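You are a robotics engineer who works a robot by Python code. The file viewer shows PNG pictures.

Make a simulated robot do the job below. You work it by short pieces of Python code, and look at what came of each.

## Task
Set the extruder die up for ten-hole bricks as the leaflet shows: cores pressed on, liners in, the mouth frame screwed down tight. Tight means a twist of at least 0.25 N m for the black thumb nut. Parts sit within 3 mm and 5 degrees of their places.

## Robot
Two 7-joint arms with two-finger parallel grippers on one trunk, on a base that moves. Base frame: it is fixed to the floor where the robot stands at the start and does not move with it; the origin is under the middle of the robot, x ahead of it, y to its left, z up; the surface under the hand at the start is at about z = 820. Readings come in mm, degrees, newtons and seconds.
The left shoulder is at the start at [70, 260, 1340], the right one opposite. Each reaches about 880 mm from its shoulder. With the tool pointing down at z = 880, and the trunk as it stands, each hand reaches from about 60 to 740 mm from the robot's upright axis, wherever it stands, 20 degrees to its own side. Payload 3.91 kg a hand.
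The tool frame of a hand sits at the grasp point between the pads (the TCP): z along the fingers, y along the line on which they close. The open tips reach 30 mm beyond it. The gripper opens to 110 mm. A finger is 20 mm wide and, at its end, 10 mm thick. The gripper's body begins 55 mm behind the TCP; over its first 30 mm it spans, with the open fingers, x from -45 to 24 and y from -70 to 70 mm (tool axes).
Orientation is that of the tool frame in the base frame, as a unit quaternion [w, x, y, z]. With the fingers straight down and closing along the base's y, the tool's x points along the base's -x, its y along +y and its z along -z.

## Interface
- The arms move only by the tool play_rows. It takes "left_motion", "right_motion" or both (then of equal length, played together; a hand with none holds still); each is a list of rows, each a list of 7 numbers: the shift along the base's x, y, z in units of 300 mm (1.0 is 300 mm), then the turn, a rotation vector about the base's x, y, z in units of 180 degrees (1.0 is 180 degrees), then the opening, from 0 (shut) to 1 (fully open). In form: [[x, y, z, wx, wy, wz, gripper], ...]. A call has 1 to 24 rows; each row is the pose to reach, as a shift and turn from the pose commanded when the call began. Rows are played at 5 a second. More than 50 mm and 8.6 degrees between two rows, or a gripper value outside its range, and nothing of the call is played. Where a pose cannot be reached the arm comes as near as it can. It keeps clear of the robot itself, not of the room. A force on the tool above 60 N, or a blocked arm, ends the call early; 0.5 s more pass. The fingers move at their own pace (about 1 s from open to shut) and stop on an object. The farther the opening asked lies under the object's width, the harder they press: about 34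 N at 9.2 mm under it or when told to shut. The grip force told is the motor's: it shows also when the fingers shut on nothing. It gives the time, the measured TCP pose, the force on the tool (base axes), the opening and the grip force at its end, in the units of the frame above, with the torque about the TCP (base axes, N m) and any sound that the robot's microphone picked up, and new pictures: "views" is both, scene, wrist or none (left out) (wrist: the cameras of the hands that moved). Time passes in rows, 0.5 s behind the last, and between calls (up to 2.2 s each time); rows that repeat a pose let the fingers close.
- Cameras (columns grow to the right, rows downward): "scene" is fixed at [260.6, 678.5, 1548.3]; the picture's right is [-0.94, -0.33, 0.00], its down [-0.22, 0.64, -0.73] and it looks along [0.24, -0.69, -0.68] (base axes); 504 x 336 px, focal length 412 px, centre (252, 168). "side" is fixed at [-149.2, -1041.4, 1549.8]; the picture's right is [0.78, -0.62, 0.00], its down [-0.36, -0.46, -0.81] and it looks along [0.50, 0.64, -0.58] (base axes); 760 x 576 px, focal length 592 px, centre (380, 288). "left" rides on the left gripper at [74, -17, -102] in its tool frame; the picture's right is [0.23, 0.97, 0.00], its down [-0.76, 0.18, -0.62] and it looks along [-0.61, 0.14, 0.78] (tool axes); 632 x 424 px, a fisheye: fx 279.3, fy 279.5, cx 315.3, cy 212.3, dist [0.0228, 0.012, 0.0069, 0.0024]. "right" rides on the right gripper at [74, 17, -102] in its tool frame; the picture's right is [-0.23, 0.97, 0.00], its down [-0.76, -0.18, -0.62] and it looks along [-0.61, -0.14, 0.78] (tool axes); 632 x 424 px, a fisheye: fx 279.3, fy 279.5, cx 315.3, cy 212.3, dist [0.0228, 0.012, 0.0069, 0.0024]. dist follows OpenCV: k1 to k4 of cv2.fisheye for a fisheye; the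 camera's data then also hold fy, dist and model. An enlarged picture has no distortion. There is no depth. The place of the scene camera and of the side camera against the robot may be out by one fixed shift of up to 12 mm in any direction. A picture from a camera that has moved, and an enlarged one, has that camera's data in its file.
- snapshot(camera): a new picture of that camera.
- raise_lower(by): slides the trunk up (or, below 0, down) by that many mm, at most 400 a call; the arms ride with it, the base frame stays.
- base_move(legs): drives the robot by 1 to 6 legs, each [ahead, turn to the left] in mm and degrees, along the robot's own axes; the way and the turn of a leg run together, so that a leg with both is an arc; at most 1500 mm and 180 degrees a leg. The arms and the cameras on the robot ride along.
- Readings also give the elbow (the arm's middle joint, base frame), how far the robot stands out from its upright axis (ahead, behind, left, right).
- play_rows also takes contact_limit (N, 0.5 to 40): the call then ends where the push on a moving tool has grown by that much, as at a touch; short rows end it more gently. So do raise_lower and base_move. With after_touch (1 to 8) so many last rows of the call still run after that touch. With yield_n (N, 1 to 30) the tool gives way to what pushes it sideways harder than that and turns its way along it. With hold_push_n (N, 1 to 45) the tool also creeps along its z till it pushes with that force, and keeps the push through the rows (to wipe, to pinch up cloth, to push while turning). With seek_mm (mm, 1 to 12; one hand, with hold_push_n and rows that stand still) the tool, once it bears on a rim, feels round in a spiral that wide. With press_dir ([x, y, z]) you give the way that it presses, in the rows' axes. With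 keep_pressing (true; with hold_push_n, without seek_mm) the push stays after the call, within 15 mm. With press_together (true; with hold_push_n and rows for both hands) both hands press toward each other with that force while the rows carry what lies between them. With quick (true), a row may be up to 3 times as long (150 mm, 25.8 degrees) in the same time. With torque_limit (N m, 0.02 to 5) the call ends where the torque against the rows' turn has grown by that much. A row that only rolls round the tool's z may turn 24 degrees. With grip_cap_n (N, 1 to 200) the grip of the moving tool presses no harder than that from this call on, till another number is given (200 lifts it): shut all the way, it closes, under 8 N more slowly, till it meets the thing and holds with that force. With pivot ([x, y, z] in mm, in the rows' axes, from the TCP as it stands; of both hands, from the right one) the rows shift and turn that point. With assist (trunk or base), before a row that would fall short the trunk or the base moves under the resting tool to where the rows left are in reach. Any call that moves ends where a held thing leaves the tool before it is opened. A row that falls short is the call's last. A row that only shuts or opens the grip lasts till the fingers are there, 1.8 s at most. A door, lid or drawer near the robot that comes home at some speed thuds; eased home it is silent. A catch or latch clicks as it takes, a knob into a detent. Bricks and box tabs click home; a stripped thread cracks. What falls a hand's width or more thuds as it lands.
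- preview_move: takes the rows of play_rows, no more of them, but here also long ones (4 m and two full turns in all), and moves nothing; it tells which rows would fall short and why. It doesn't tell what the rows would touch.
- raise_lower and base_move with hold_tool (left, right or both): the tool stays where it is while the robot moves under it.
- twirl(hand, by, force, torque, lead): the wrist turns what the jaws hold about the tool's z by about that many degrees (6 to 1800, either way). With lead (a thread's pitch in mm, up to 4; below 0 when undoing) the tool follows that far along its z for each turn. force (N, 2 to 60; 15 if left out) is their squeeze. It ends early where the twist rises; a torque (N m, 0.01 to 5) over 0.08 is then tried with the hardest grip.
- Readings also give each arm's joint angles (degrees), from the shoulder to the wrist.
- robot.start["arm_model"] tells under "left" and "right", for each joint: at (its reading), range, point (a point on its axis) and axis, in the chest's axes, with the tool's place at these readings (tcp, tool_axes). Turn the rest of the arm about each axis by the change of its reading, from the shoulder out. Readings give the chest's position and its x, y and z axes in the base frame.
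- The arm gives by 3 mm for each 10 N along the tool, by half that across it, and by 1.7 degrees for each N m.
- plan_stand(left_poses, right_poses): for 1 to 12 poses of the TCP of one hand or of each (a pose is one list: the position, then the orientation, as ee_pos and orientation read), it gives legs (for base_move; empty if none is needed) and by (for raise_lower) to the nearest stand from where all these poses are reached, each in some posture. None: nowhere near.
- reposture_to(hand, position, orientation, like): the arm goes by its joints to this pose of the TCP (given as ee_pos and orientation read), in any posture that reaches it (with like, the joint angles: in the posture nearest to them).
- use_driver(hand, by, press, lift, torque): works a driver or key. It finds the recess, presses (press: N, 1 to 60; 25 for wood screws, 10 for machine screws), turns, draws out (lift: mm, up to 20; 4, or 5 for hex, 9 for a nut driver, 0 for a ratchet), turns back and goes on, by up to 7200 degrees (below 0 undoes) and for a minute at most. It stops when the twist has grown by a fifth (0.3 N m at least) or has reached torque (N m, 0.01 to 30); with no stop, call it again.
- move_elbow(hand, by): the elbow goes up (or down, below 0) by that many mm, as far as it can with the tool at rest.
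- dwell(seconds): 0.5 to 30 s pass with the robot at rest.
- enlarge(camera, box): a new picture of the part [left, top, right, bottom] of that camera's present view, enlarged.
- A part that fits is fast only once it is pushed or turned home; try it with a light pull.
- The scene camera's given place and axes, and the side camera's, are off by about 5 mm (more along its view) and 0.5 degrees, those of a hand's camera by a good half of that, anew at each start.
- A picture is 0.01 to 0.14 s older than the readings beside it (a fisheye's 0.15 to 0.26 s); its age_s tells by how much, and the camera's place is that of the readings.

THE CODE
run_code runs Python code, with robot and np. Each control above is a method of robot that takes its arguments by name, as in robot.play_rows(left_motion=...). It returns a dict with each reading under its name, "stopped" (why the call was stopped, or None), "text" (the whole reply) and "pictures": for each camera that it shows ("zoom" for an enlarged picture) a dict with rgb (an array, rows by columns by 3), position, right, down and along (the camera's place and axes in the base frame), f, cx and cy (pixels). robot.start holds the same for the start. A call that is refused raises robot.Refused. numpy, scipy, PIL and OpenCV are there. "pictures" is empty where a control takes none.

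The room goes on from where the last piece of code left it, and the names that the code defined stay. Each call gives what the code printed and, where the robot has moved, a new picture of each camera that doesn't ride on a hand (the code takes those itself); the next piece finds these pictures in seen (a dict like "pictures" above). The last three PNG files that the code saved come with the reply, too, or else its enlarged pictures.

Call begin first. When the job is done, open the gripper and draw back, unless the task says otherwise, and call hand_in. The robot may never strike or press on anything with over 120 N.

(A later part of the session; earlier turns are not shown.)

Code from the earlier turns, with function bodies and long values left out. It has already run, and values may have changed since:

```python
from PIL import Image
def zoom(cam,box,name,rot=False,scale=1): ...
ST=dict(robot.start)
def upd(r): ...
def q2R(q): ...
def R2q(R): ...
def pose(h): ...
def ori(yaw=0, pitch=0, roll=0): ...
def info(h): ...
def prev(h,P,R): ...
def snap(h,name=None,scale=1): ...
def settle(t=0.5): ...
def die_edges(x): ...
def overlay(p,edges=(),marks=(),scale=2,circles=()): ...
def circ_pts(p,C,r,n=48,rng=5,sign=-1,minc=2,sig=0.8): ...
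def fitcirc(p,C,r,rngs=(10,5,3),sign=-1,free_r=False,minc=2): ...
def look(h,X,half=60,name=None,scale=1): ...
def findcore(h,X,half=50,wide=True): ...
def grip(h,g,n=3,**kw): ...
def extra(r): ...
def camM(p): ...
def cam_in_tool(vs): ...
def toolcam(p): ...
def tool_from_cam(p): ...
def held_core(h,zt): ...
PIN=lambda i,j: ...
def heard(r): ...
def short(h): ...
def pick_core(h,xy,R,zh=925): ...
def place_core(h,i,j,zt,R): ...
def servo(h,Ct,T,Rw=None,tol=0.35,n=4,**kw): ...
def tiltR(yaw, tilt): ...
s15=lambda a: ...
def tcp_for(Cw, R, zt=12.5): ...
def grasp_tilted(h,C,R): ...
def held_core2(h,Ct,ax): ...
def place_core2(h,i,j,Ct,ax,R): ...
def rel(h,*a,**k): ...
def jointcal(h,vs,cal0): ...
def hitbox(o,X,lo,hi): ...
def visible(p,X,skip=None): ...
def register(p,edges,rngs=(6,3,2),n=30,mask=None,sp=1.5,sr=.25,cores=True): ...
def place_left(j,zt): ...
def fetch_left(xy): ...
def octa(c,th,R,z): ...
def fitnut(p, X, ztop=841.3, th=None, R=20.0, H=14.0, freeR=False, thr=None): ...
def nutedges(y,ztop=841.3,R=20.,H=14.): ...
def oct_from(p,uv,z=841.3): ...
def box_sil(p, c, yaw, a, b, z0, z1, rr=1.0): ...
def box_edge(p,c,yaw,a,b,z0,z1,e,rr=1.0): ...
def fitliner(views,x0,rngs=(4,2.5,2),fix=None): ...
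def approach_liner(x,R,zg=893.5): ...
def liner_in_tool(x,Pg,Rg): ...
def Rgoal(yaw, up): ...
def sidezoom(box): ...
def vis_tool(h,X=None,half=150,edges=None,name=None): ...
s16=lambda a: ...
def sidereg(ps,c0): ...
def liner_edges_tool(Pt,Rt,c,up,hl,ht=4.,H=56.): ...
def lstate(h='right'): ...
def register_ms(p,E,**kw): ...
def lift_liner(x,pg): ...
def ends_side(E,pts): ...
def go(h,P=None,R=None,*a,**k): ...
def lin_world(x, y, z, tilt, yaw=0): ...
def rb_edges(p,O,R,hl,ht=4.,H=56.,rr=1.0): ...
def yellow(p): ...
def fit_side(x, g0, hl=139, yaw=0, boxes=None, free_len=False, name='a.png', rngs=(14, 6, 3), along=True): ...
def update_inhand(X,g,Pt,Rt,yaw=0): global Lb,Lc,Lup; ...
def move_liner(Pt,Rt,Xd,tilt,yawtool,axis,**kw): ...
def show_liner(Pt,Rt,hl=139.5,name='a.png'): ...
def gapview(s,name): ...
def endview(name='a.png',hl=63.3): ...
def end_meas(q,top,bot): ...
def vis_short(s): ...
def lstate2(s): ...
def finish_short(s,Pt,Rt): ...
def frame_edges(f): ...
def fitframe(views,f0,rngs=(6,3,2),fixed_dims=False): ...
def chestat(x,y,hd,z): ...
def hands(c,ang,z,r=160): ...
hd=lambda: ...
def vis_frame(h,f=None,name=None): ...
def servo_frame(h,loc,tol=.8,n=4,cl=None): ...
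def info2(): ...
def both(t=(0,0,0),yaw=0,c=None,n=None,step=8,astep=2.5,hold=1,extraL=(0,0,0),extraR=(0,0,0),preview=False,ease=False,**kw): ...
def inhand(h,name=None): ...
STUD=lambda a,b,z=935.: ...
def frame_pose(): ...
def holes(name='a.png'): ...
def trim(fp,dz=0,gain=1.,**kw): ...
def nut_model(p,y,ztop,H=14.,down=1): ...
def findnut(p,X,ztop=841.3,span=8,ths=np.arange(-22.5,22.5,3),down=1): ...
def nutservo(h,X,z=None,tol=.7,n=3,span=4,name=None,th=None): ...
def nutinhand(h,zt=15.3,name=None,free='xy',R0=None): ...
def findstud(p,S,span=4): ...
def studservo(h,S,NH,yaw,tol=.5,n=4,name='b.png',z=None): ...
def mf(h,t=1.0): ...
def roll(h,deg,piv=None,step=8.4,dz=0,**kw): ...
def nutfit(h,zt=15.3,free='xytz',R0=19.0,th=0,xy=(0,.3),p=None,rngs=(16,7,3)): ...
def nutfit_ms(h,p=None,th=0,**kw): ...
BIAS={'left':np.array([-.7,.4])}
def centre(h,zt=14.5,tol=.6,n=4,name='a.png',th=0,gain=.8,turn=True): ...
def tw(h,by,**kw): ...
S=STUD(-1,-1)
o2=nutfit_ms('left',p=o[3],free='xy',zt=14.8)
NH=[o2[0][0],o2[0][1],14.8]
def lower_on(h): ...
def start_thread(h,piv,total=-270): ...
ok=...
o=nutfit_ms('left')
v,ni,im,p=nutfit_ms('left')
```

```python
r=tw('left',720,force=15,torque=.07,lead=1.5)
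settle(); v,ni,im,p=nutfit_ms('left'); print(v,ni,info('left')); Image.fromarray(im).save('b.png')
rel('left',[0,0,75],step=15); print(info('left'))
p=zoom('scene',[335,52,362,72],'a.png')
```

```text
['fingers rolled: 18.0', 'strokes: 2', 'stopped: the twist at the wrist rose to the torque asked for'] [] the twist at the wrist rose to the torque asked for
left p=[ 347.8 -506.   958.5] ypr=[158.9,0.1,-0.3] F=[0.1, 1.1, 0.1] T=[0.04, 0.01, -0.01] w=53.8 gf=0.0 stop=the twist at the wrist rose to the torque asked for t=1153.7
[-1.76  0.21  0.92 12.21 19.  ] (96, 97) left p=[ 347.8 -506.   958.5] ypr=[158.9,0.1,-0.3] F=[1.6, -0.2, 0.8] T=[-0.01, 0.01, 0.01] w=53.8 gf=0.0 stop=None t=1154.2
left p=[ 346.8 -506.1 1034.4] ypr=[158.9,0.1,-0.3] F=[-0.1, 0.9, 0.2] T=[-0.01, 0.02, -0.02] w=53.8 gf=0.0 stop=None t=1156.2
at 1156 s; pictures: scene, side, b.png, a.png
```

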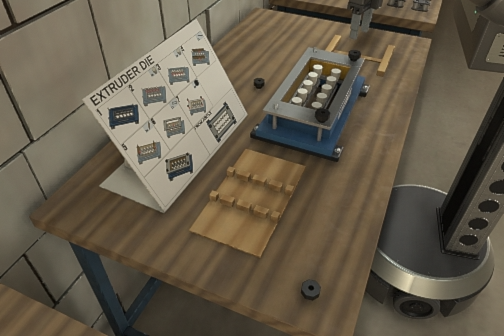

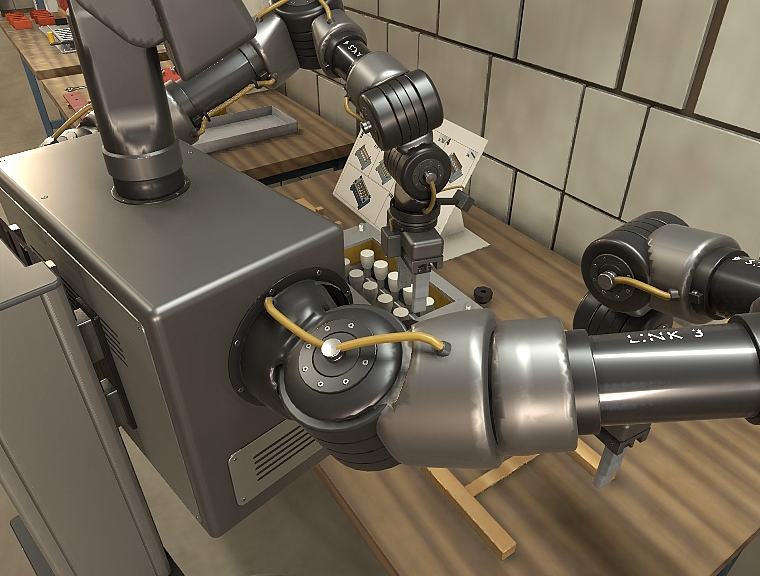

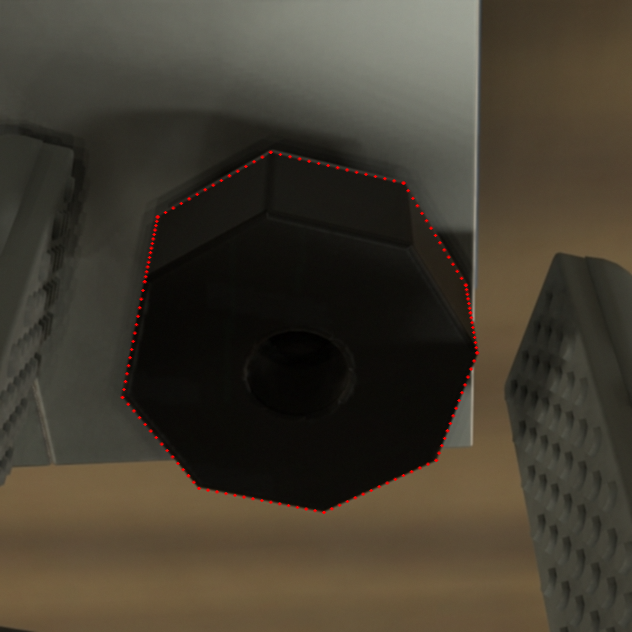

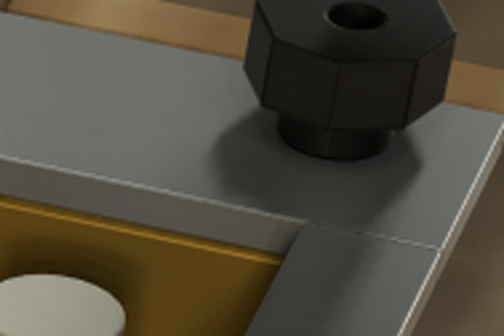

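```python
r=upd(robot.raise_lower(by=60)); settle()
print(prev('left',[374,-171,1060],ori(200))[:100]); go('left',[374,-171,1060],ori(200),g=.44)
print(prev('left',[296,247,1000],ori(230))[:200]); go('left',[296,247,1000],ori(230))
print(prev('left',[296,247,856],ori(230))[:300]); go('left',[296,247,930],ori(230))
y,d=nutservo('left',[296,247],z=930,span=8,name='a.png',tol=1.5); print(info('left'),ST['left_joint angles'],ST['chest position'])
```

```text
every row is in reach
left p=[ 372.7 -173.4 1061. ] ypr=[-159.9,-0.2,-0.1] F=[-0.2, 0.3, 0.0] T=[0.01, 0.01, 0.0] w=48.8 gf=0.0 stop=None t=1161.0
every row is in reach
left p=[ 299.7  249.3 1000.9] ypr=[-129.9,0.1,0.2] F=[-0.6, 0.5, 0.4] T=[-0.02, 0.02, -0.01] w=48.8 gf=0.0 stop=None t=1164.6
every row is in reach
left p=[295.5 249.6 928.2] ypr=[-129.9,0.2,0.2] F=[0.1, 0.9, -0.4] T=[0.01, -0.01, -0.02] w=48.8 gf=0.1 stop=None t=1166.1
nut [293.96 244.29   4.25] 62 d [-2.75 -4.42] d axis [-2.53 -3.77] dyaw -0.9 z 928.3
nut [291.52 245.52   4.44] 65 d [0.26 0.98] d axis [0.14 0.66] dyaw 0.3 z 929.2
left p=[293.5 244.5 929.3] ypr=[-131.0,-0.5,-0.2] F=[-0.6, 0.1, 0.6] T=[-0.04, -0.01, -0.04] w=48.8 gf=0.0 stop=None t=1167.7 [98.4, 69.4, -129.0, 54.9, -65.0, 19.6, -57.8] [-48.9, -528.6, 1271.2]
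at 1168 s; pictures: scene, side, a.png
```

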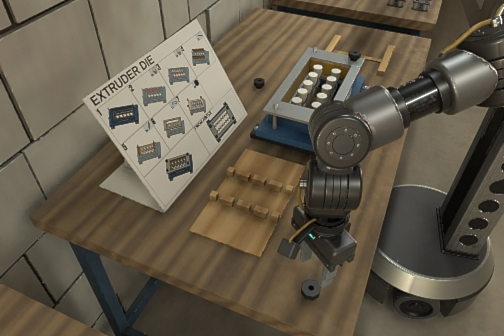

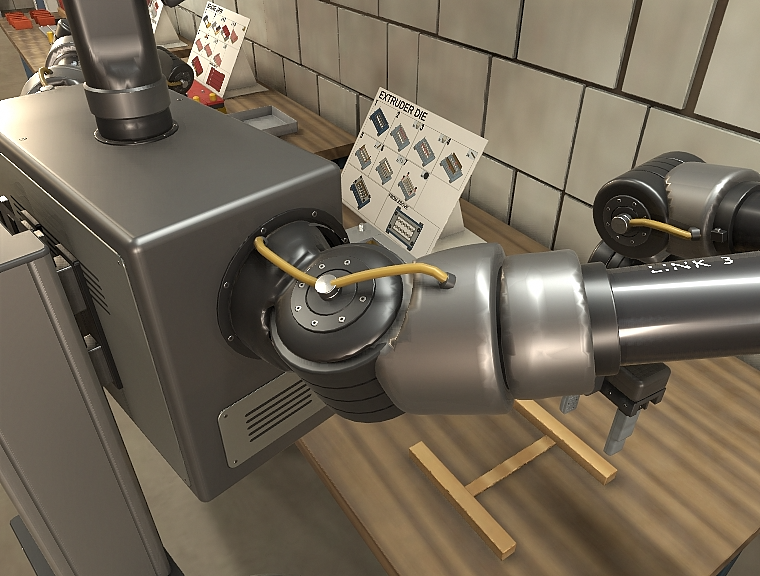

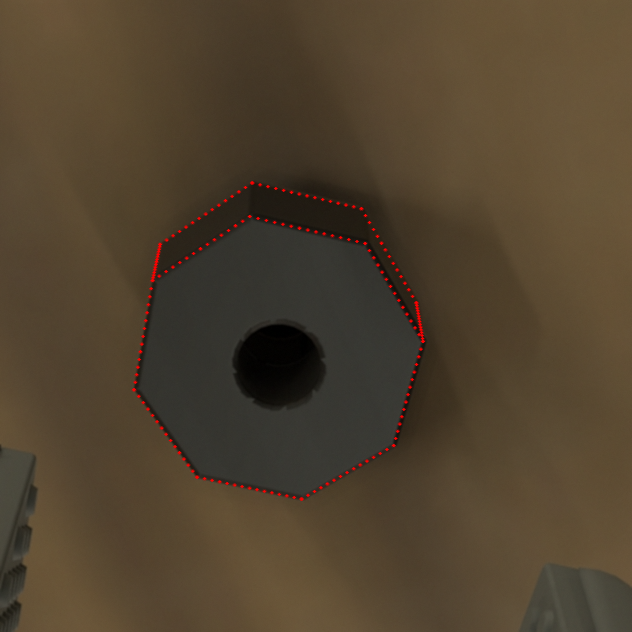

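```python
y,d=nutservo('left',y,z=880,span=3,th=y[2],tol=1.2)
r=rel('left',[0,0,-22],step=8,contact_limit=5); print(r['stopped'])
v=centre('left',zt=15,tol=.7); print(info('left'))
if np.linalg.norm(v[:2]-BIAS['left'])<1.5 and abs(v[3]-15)<2:
    r=grip('left',0.0,n=4,grip_cap_n=200); settle(); print(info('left'))
    r=rel('left',[0,0,120],step=20); print(info('left'),heard(r))
    o=nutfit_ms('left',free='xyz'); print(o[:2]); Image.fromarray(o[2]).save('b.png')
```

```text
nut [291.49 245.48   4.29] 63 d [0.22 0.94] d axis [0.1  0.62] dyaw 0.1 z 929.2
nut [293.93 245.55   4.28] 61 d [0.2  0.09] d axis [ 0.08 -0.08] dyaw 0.1 z 881.2
None
nut in tool [ 2.95  0.06 -0.27 17.38 19.  ] (96, 96) move [2.14 2.98 0.03]
nut in tool [-0.76  1.02 -0.04 14.7  19.  ] (93, 93) move [ 0.43 -0.45 -0.  ]
left p=[293.5 246.6 857.4] ypr=[-131.0,-0.5,-0.2] F=[-0.1, -1.0, -0.7] T=[0.0, 0.01, -0.02] w=48.8 gf=0.2 stop=None t=1172.3
left p=[293.6 246.9 857.3] ypr=[-131.0,-0.5,-0.2] F=[-0.4, 0.5, 0.5] T=[0.01, -0.01, 0.02] w=34.6 gf=33.8 stop=None t=1174.2
left p=[293.1 245.7 977.2] ypr=[-131.0,-0.5,-0.2] F=[0.6, -0.1, -1.5] T=[0.0, -0.02, 0.0] w=34.6 gf=33.9 stop=None t=1176.6 []
(array([-0.66,  0.3 ,  0.  , 14.05, 19.  ]), (69, 72))
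at 1177 s; pictures: scene, side, a.png, b.png
```

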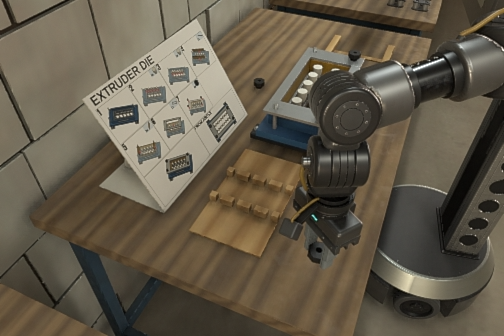

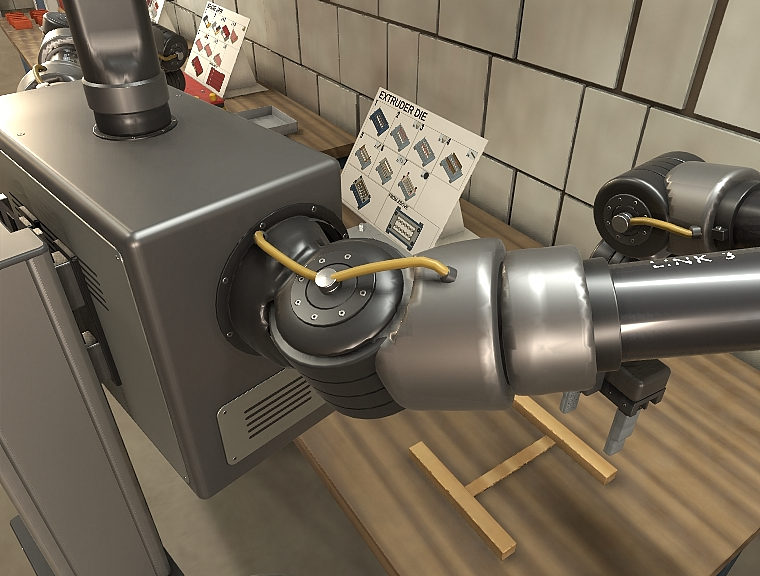

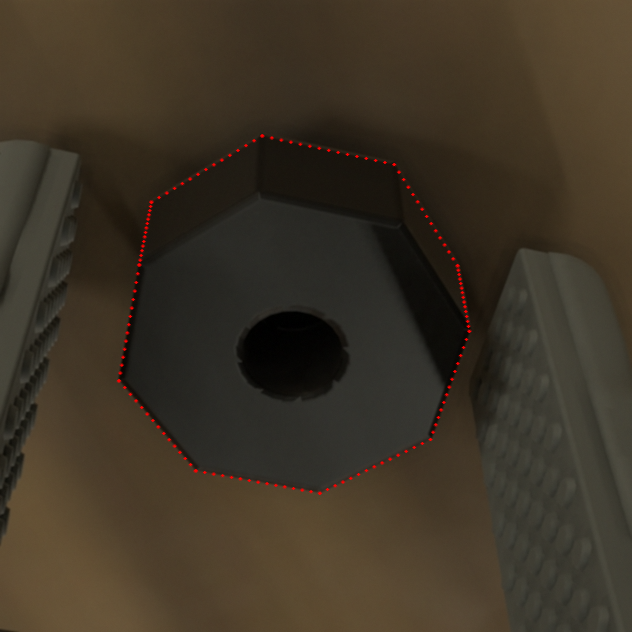

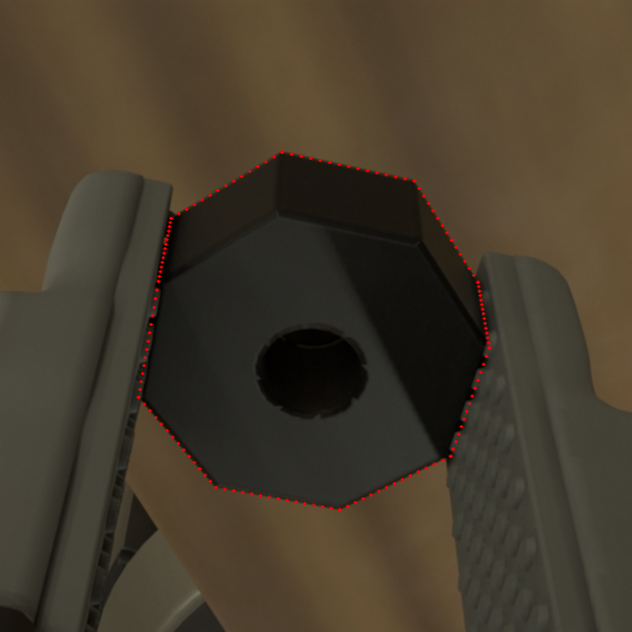

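```python
NH=[o[0][0]-.3,o[0][1]+.1,14.6]
S=STUD(1,1); go('left',[330,60,1040],ori(250))
print(S,prev('left',np.r_[S[:2],1035],ori(315))[:200])
go('left',np.r_[S[:2],1035],ori(315)); print(ST['left_joint angles'],ST['chest position'])
p=snap('left','a.png')
d=studservo('left',S,NH,315)
```

```text
left p=[ 329.7   60.5 1039.3] ypr=[-109.7,0.4,-0.0] F=[-0.5, 0.5, -0.7] T=[0.0, -0.03, 0.0] w=34.6 gf=34.0 stop=None t=1178.9
[ 497.9  -180.71  935.  ] every row is in reach
left p=[ 497.9 -183.4 1035.7] ypr=[-45.0,-0.2,-0.2] F=[0.0, 0.6, -0.6] T=[0.01, 0.01, 0.0] w=34.6 gf=33.7 stop=None t=1182.2
[107.0, 31.1, -117.2, 87.6, -72.5, 15.4, 94.5] [-48.7, -527.2, 1274.8]
stud [ 498.13 -179.74  936.  ] r 3.96 45 d [-1.48  2.28] tilt [ 0.02 -0.21  0.  ] z 1035.5 1035.7
stud [ 498.35 -181.22  936.  ] r 3.98 41 d [-0.51 -0.42] tilt [ 0.02 -0.14  0.  ] z 1035.5 1034.7
stud [ 497.38 -180.85  936.  ] r 3.94 43 d [ 0.09 -1.13] tilt [ 0.05 -0.21  0.  ] z 1034.3 1034.8
stud [ 498.42 -182.05  936.  ] r 3.96 41 d [-0.32 -0.16] tilt [ 0.05 -0.19  0.  ] z 1034.7 1034.4
at 1185 s; pictures: scene, side, a.png, b.png
```

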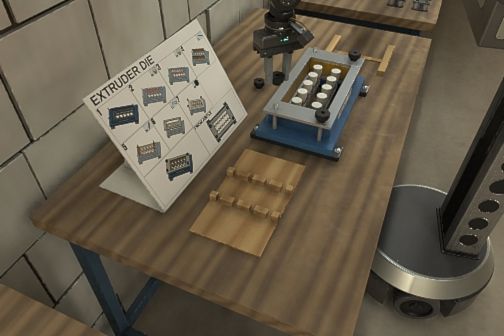

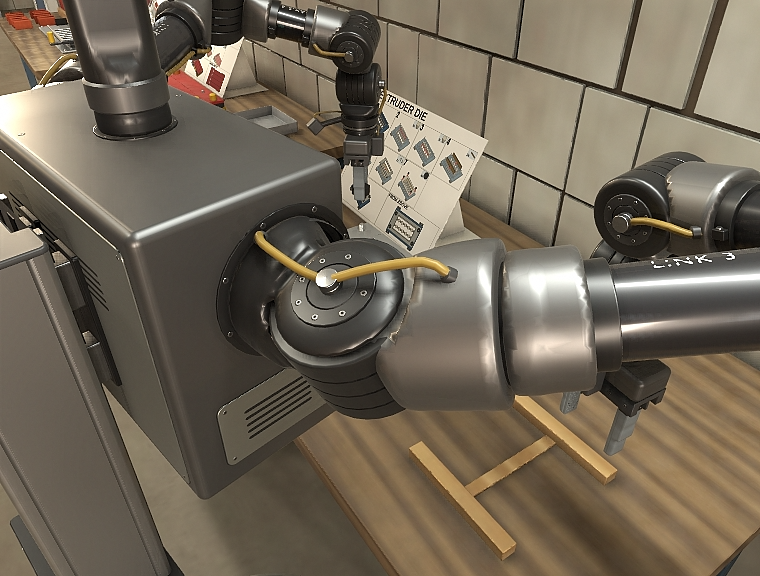

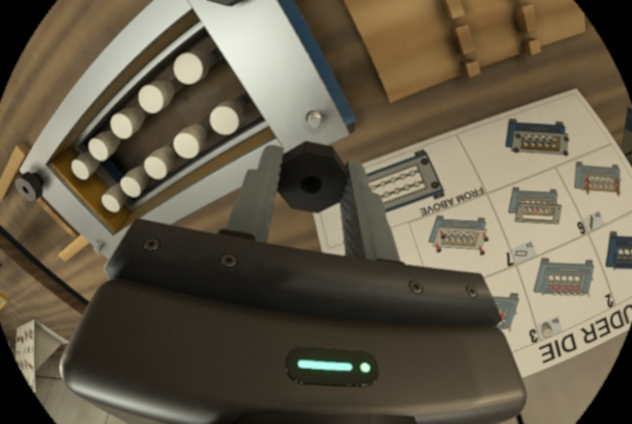

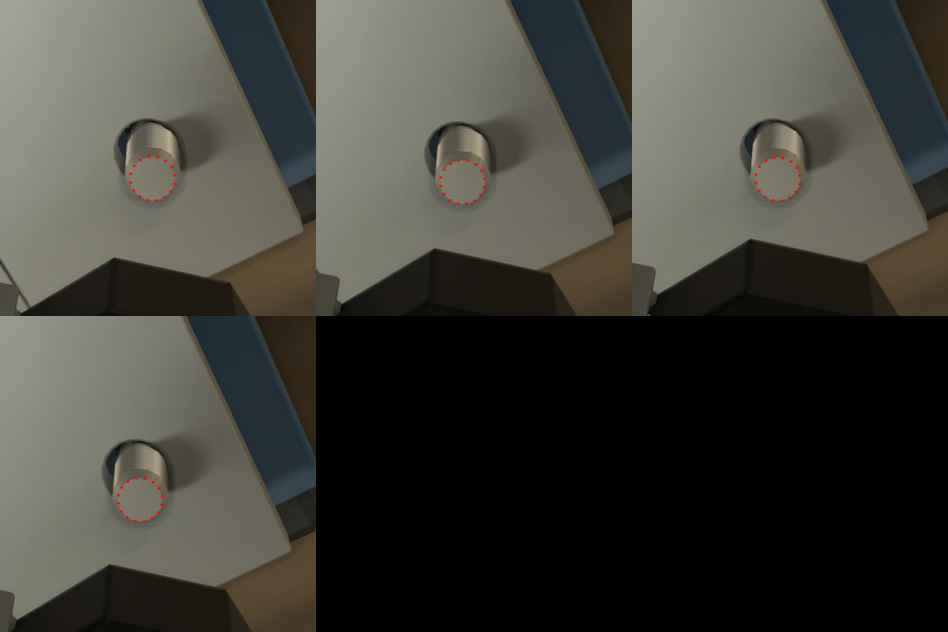

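```python
ok=lower_on('left'); print(ok)
if ok: ok=start_thread('left',[-.2,0,0],total=-240); print(ok)
p=zoom('scene',[258,85,298,118],'a.png')
```

```text
p=[ 497.5 -181.   976.8] F=[0.1, 0.3, -0.2] w=34.6 gf=33.7 t=1189.8 None []
p=[ 497.6 -181.5  972.9] F=[0.4, 0.9, 0.6] w=34.6 gf=34.0 t=1191.3 False [] [-0.06  0.13 -0.42]
p=[ 496.5 -181.7  968.5] F=[-0.2, -0.8, 0.3] w=34.6 gf=34.0 t=1192.8 False [] [ 0.15 -0.11 -0.21]
p=[ 497.7 -179.8  964.7] F=[-0.1, 0.5, 1.4] w=34.6 gf=34.2 t=1194.4 True [] [ 0.08 -0.16  0.5 ]
True
[] None [-0.45  0.64  2.95] left p=[ 497.4 -179.8  964.2] ypr=[-165.5,-0.3,-0.2] F=[0.4, 0.0, 3.0] T=[0.01, 0.04, 0.05] w=34.6 gf=34.2 stop=None t=1198.5
[] None [0.25 0.67 3.22] left p=[ 496.2 -181.4  965.4] ypr=[74.6,-0.2,-0.0] F=[0.6, 1.1, 3.4] T=[0.0, 0.02, 0.04] w=34.6 gf=34.1 stop=None t=1202.5
pull [-0.44  0.24 -1.72]
[-0.57  0.05 -0.32] [119.9, 22.5, -147.0, 92.7, -44.2, 25.6, -134.2]
False
at 1206 s; pictures: scene, side, a.png
```

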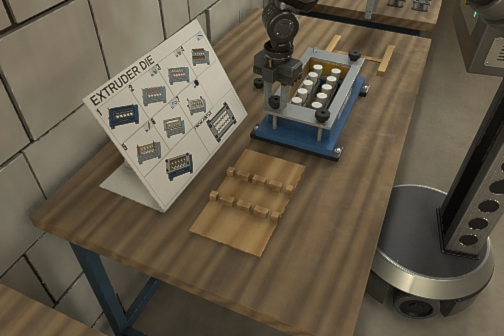

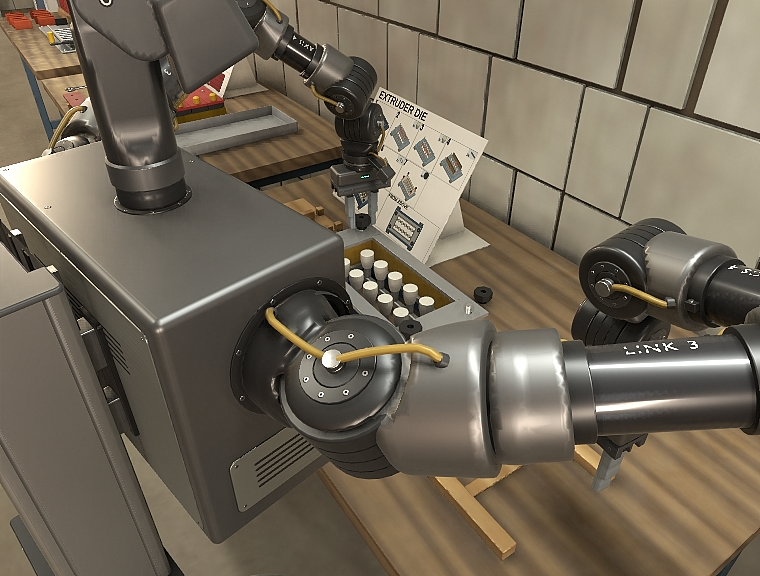

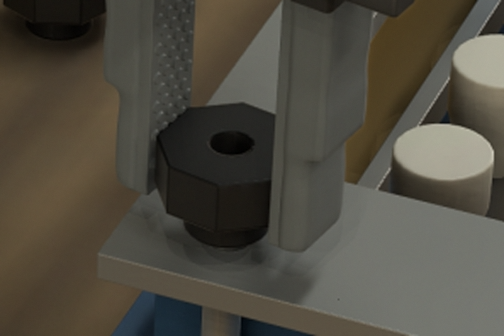

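```python
r=upd(robot.raise_lower(by=2.0,contact_limit=8)); F=mf('left',.8); print(F)
r=upd(robot.raise_lower(by=-2.0,contact_limit=8)); print(mf('left',.8))
def rundown(h,back=225):
    grip(h,0.42,n=2); r=roll(h,back,step=20); settle()
    o=nutfit_ms(h); print(o[:2],info(h))
    if np.linalg.norm(o[0][:2]-BIAS[h])>1.0: centre(h,zt=14)
    tot=0
    for k in range(3):
        r=tw(h,900,force=15,torque=.07,lead=1.5); tot+=r['fingers rolled']
        if r['stopped']: break
    settle(); v,ni,im,p=nutfit_ms(h); print(tot,v,ni,info(h)); Image.fromarray(im).save('b.png')
if F[2]<-3:
    rundown('left'); rel('left',[0,0,75],step=15)
p=zoom('scene',[258,85,298,118],'a.png')
```

```text
[-1.43 -0.75 -5.19]
[-1.23  0.04  0.  ]
(array([-1.53,  0.7 , -0.22, 14.51, 19.  ]), (100, 100)) left p=[ 495.7 -181.7  965.4] ypr=[-60.0,-0.3,-0.0] F=[0.7, 0.2, 0.7] T=[0.05, 0.0, 0.02] w=46.0 gf=0.0 stop=None t=1212.8
['fingers rolled: 900.0', 'strokes: 6'] [] None
left p=[ 497.  -182.4  960. ] ypr=[119.2,0.7,-0.5] F=[0.7, -0.2, 0.1] T=[-0.01, 0.01, 0.04] w=53.9 gf=0.0 stop=None t=1268.9
['fingers rolled: 274.0', 'strokes: 4', 'stopped: the twist at the wrist rose to the torque asked for'] [] the twist at the wrist rose to the torque asked for
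left p=[ 497.2 -180.9  959.3] ypr=[-107.7,-1.2,-0.3] F=[0.0, -0.3, 0.0] T=[0.01, 0.01, -0.02] w=53.2 gf=0.0 stop=the twist at the wrist rose to the torque asked for t=1306.7
1174.0 [-0.99  0.11 14.67 12.98 19.  ] (94, 96) left p=[ 497.2 -180.9  959.3] ypr=[-107.7,-1.2,-0.3] F=[-0.4, -0.2, -0.8] T=[0.0, -0.02, 0.02] w=53.2 gf=0.2 stop=None t=1307.2
at 1309 s; pictures: scene, side, b.png, a.png
```

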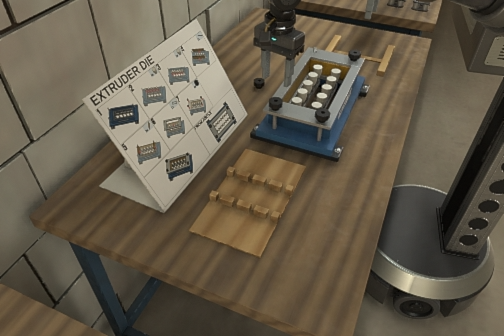

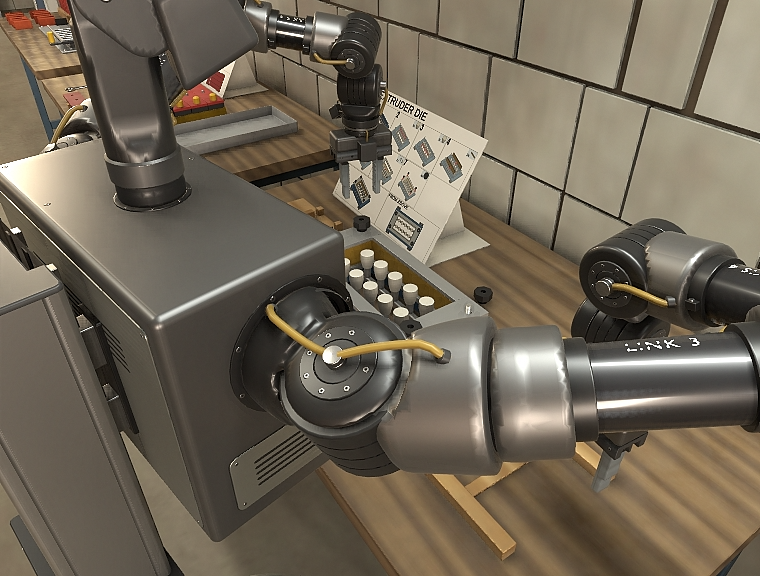

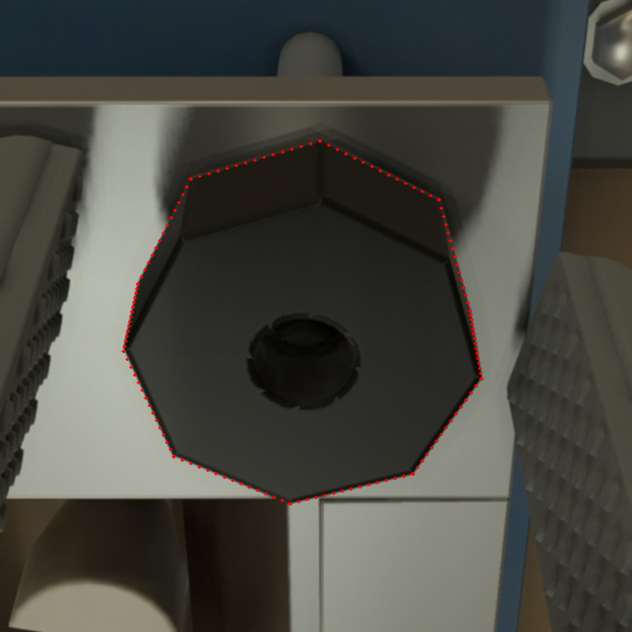

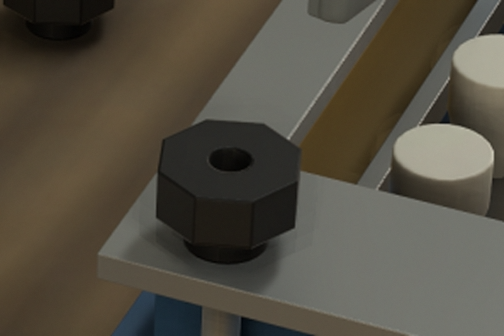

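```python
print(info('left'),ST['chest position'],ST['left_joint angles'])
for yaw in (153,198,243):
    for z in (930,856): print(yaw,z,prev('left',[621,-420,z],ori(yaw))[:400])
q=R2q(ori(198)) if 'R2q' in globals() else np.roll(ori(198).as_quat(),1)
q=[float(x) for x in q]
print(robot.plan_stand(left_poses=[[621,-420,856]+q,[621,-420,1035]+q])['text'])
```

```text
left p=[ 498.4 -180.8 1036.3] ypr=[-107.7,-1.2,-0.3] F=[0.4, -0.3, 0.2] T=[-0.02, -0.03, 0.0] w=53.2 gf=0.0 stop=None t=1309.3 [-49.2, -527.9, 1209.2] [115.1, 30.0, -118.7, 88.0, -76.1, 21.2, 31.6]
153 930 every row is in reach
153 856 left hand would fall short: row 7 (row 7: joint 3 at its end (1 is at the shoulder); short by 14.0 mm and 4.0 degrees; another posture of the arm reaches the last pose; with assist the robot looks for a place from which the rows are in reach)
198 930 every row is in reach
198 856 left hand would fall short: row 5 (row 5: joint 3 at its end (1 is at the shoulder); short by 14.0 mm and 2.0 degrees; another posture of the arm reaches the last pose; with assist the robot looks for a place from which the rows are in reach)
243 930 every row is in reach
243 856 left hand would fall short: row 5 (row 5: joint 3 at its end (1 is at the shoulder); short by 14.0 mm and 0.0 degrees; another posture of the arm reaches the last pose; with assist the robot looks for a place from which the rows are in reach)
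legs: [[150.0, 0.0]]
by: 0.0
at 1309 s; pictures: scene, side
```

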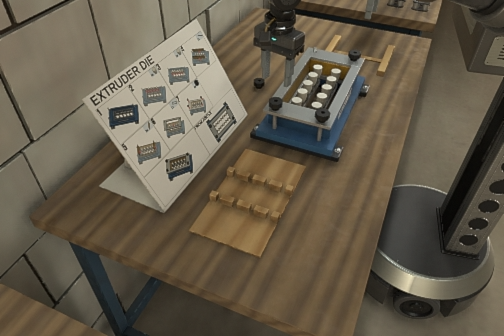

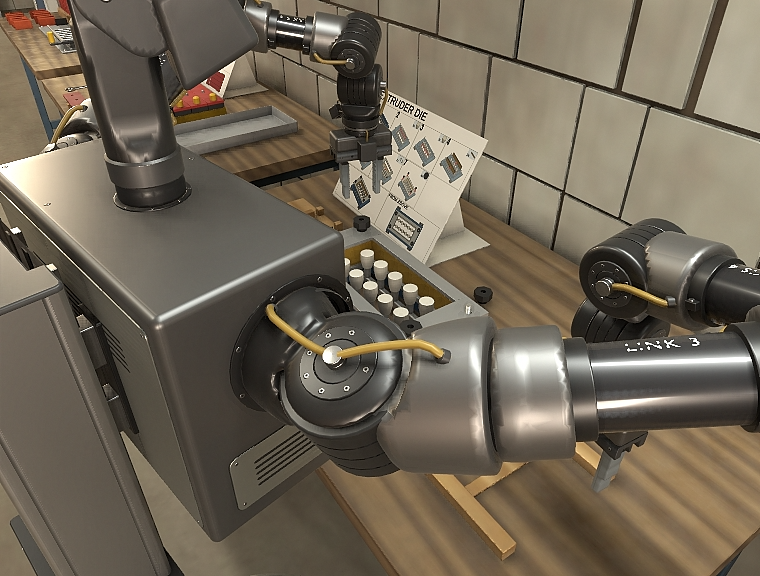

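```python
go('left',[410,-200,1050],ori(230),g=.44)
r=upd(robot.raise_lower(by=50)); settle(); print(info('right'),ST['right_elbow'])
r=upd(robot.base_move(legs=[[0,-12]])); settle(); print(r['stopped'],heard(r),ST['robot x, y, heading'],ST['chest position']); print(info('left')); print(info('right'))
for yaw in (198,):
    for z in (1000,930,856): print(yaw,z,prev('left',[621,-420,z],ori(yaw))[:400])
```

```text
left p=[ 408.8 -200.3 1046.7] ypr=[-129.9,0.2,0.1] F=[-0.5, -0.2, 0.8] T=[-0.02, 0.02, -0.03] w=48.3 gf=0.2 stop=None t=1311.3
right p=[ 341.1 -830.5 1014.6] ypr=[170.2,0.1,0.0] F=[0.5, 0.6, 0.3] T=[0.01, 0.0, -0.01] w=60.6 gf=0.0 stop=None t=1313.0 [296.0, -1054.2, 1341.9]
None [] [-46.7, -527.0, -6.3] [-48.5, -528.1, 1254.5]
left p=[ 466.9 -302.7 1097.9] ypr=[-142.1,0.3,0.0] F=[0.2, -0.1, -0.8] T=[-0.01, -0.01, 0.0] w=48.3 gf=0.0 stop=None t=1315.1
right p=[ 268.7 -905.8 1014.9] ypr=[158.1,-0.0,0.0] F=[-0.2, -0.2, 0.3] T=[-0.01, 0.0, 0.0] w=60.6 gf=0.1 stop=None t=1315.1
198 1000 every row is in reach
198 930 every row is in reach
198 856 every row is in reach
at 1315 s; pictures: scene, side
```

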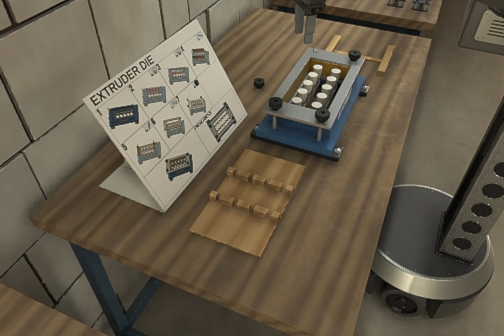

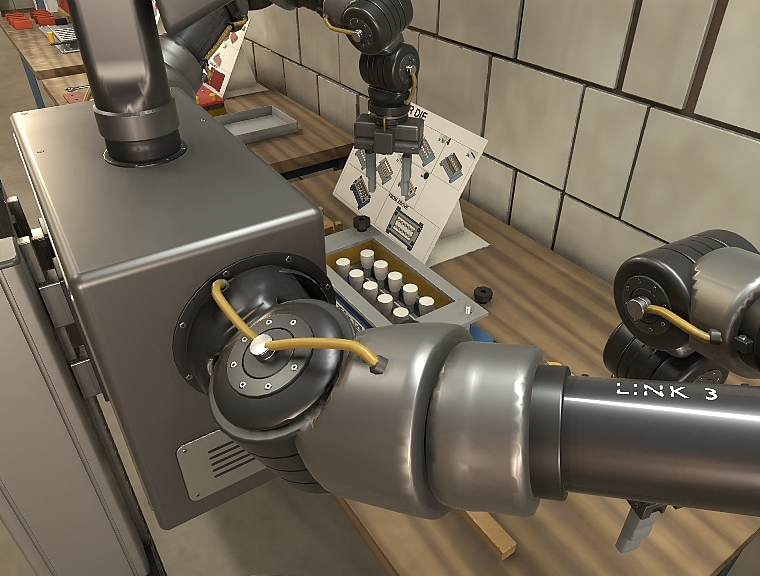

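```python
go('left',[600,-430,1050],ori(153))
go('left',[621,-420,950],ori(153)); print(ST['left_joint angles'],ST['left_elbow'])
y,d=nutservo('left',[621,-420],z=930,span=9,name='a.png',tol=1.5); print(info('left'),ST['left_joint angles'],ST['chest position'])
p=snap('left','b.png')
```

```text
left p=[ 600.2 -429.9 1049.7] ypr=[153.0,-0.1,-0.1] F=[0.0, 0.3, 0.3] T=[0.0, 0.01, 0.0] w=48.3 gf=0.0 stop=None t=1318.2
left p=[ 620.5 -418.6  949.8] ypr=[152.9,0.1,0.1] F=[0.2, 0.9, 0.0] T=[0.02, -0.01, 0.01] w=48.3 gf=0.1 stop=None t=1320.0
[98.7, 7.7, -127.4, 58.6, -62.2, 25.9, -56.4] [429.1, -293.5, 1295.3]
nut [ 620.56 -419.53   15.54] 53 d [-2.01 -1.15] d axis [-1.41 -0.69] dyaw -2.3 z 950.7
nut [ 619.1  -419.54   21.02] 50 d [ 0.44 -0.66] d axis [ 0.24 -0.7 ] dyaw 5.3 z 928.6
nut [ 619.39 -421.43   14.27] 58 d [-0.36  0.41] d axis [-0.6   0.27] dyaw -6.8 z 930.6
nut [ 620.02 -420.78   18.1 ] 63 d [1.   0.91] d axis [1.23 0.87] dyaw 3.8 z 928.7
left p=[ 619.1 -422.2  929.3] ypr=[149.3,-0.0,0.0] F=[-0.5, 0.3, 0.5] T=[-0.01, -0.01, 0.01] w=48.3 gf=0.0 stop=None t=1323.7 [96.9, 7.3, -128.2, 58.5, -60.4, 24.7, -59.1] [-48.1, -529.4, 1254.5]
at 1324 s; pictures: scene, side, a.png, b.png
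```

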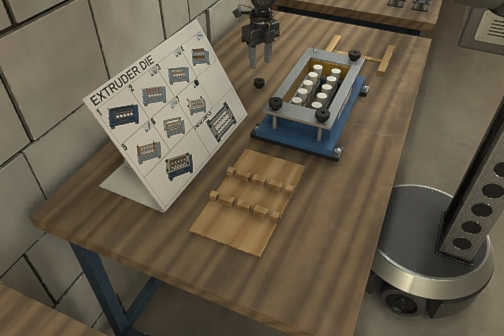

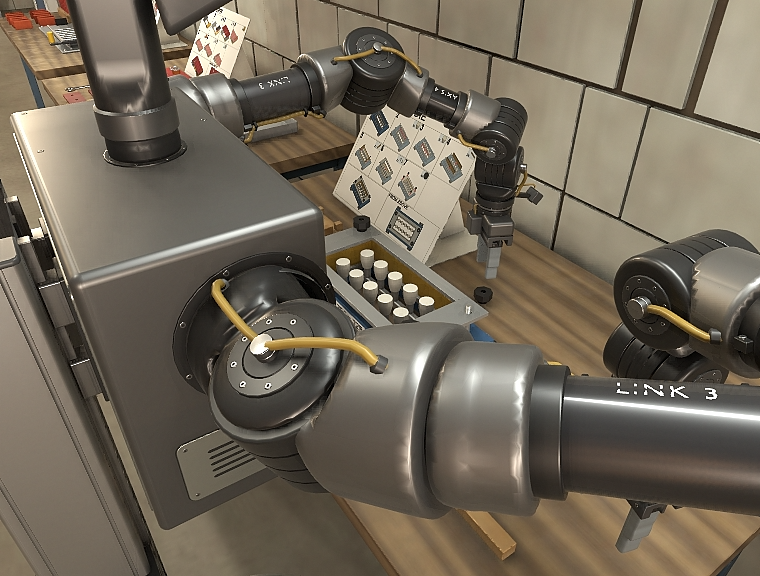

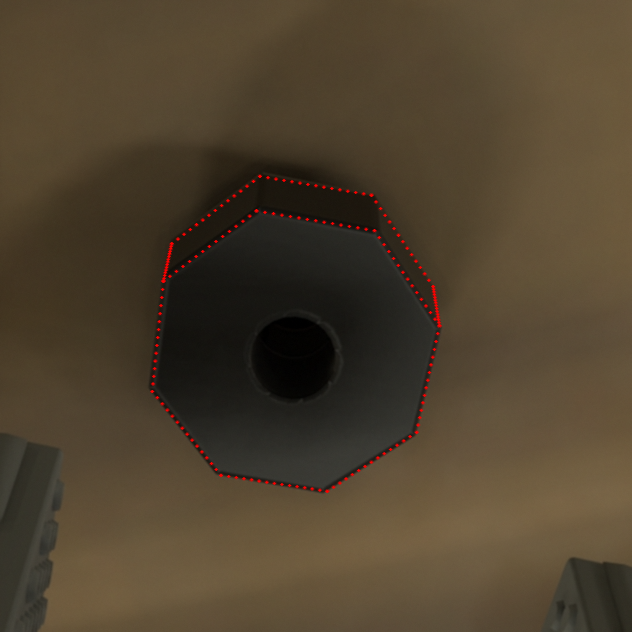

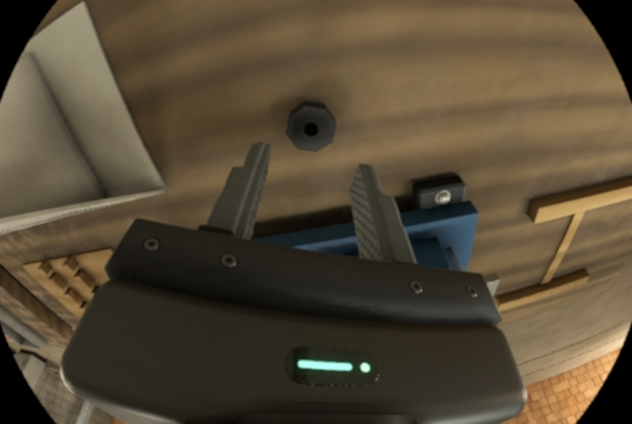

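```python
rel('left',[1,.8,-49],[0,0,3.8],step=15)
p=look('left',[620,-421,835],62); y,ni,E=findnut(p,y[:2],span=3,ths=[16,18,20]); Pt,Rt=tool_from_cam(p); d=y[:2]-Pt[:2]; print(y,ni,d,Pt)
assert np.linalg.norm(d)<4
r=rel('left',[d[0],d[1],857-Pt[2]],step=8,contact_limit=5); print(r['stopped'])
v=centre('left',zt=15,tol=.7); print(info('left'))
if np.linalg.norm(v[:2]-BIAS['left'])<1.5 and abs(v[3]-15)<2:
    r=grip('left',0.0,n=4,grip_cap_n=200); settle(); print(info('left'))
    r=rel('left',[0,0,180],step=20); print(info('left'),heard(r))
    o=nutfit_ms('left',free='xyz'); print(o[:2]); Image.fromarray(o[2]).save('b.png')
```

```text
[ 619.89 -419.2    19.43] 61 [-1.79  0.81] [ 621.68 -420.01  879.99]
None
nut in tool [ 1.31  1.45  1.76 15.33 19.  ] (95, 95) move [ 1.31 -1.85 -0.01]
nut in tool [ 0.27 -0.71  1.15 16.19 19.  ] (95, 95) move [ 1.37  0.55 -0.  ]
nut in tool [-0.52  1.32  1.7  15.83 19.  ] (93, 93) move [-0.26 -0.9   0.  ]
nut in tool [-1.17 -0.33  1.07 15.68 19.  ] (93, 93) move [-0.09  0.87  0.  ]
nut in tool [-0.71  0.33  1.05 15.57 19.  ] (93, 93) move [ 0.03  0.07 -0.  ]
left p=[ 619.  -421.9  857.3] ypr=[152.9,0.2,0.1] F=[-0.2, -0.1, -0.6] T=[-0.02, 0.01, 0.03] w=48.3 gf=0.1 stop=None t=1331.5
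left p=[ 619.4 -422.   857.2] ypr=[152.9,0.2,0.1] F=[0.4, 0.1, -0.2] T=[-0.01, -0.02, 0.0] w=34.5 gf=34.2 stop=None t=1333.4
left p=[ 620.8 -420.5 1037.1] ypr=[153.0,0.1,0.0] F=[-0.5, -0.1, -0.3] T=[0.02, 0.0, 0.01] w=34.5 gf=33.7 stop=None t=1336.3 []
(array([-0.92,  0.24,  0.  , 15.73, 19.  ]), (68, 80))
at 1336 s; pictures: scene, side, a.png, b.png
```

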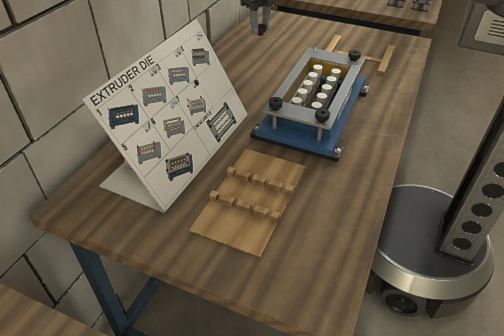

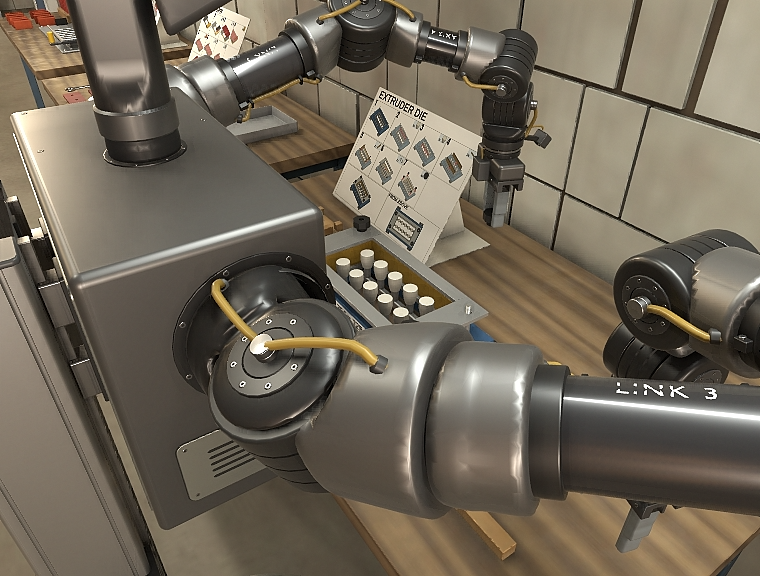

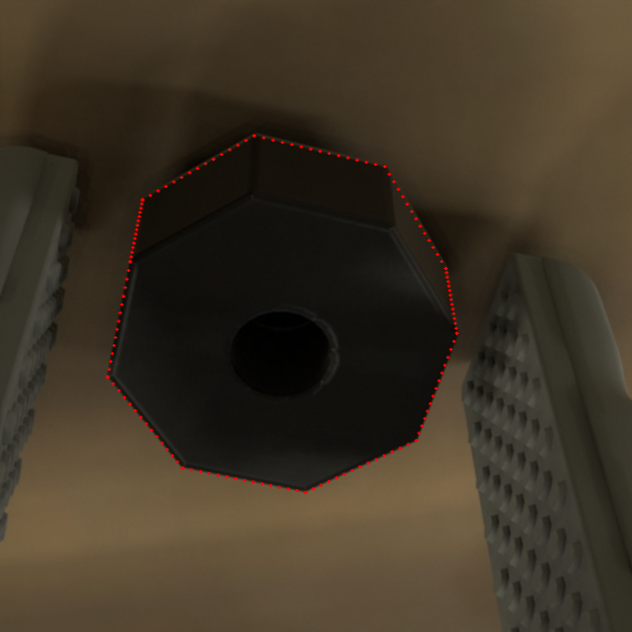

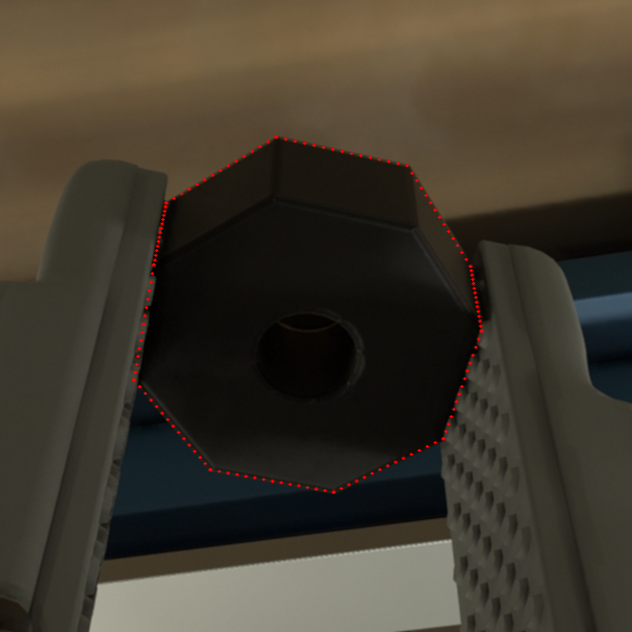

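```python
NH=[-0.95,0.4,15.7]
S=STUD(1,-1); print(S,prev('left',np.r_[S[:2],1036],ori(300))[:200])
go('left',np.r_[S[:2],1036],ori(200))
go('left',np.r_[S[:2],1036],ori(300)); print(ST['left_joint angles'],ST['chest position'])
p=snap('left','a.png')
d=studservo('left',S,NH,300)
```

```text
[ 470.92 -515.62  935.  ] every row is in reach
left p=[ 470.7 -514.  1034.9] ypr=[-160.3,-0.2,0.0] F=[0.6, -1.0, -0.2] T=[0.0, 0.02, 0.04] w=34.5 gf=33.9 stop=None t=1338.7
left p=[ 471.5 -518.4 1038.1] ypr=[-59.9,0.1,0.2] F=[-0.3, -0.2, -0.5] T=[0.02, -0.02, 0.0] w=34.5 gf=33.4 stop=None t=1342.6
[109.8, 7.6, -111.8, 96.4, -69.0, 17.2, 124.7] [-49.1, -527.9, 1254.5]
stud [ 471.39 -515.43  936.  ] r 3.95 47 d [-0.66  2.12] tilt [0.01 0.28 0.  ] z 1036.7 1038.1
stud [ 472.13 -515.25  936.  ] r 3.97 48 d [-0.27  0.54] tilt [-0.    0.31  0.  ] z 1037.0 1036.5
stud [ 472.29 -515.48  936.  ] r 3.97 48 d [-0.09 -0.44] tilt [0.02 0.28 0.  ] z 1037.9 1038.2
at 1345 s; pictures: scene, side, a.png, b.png
```

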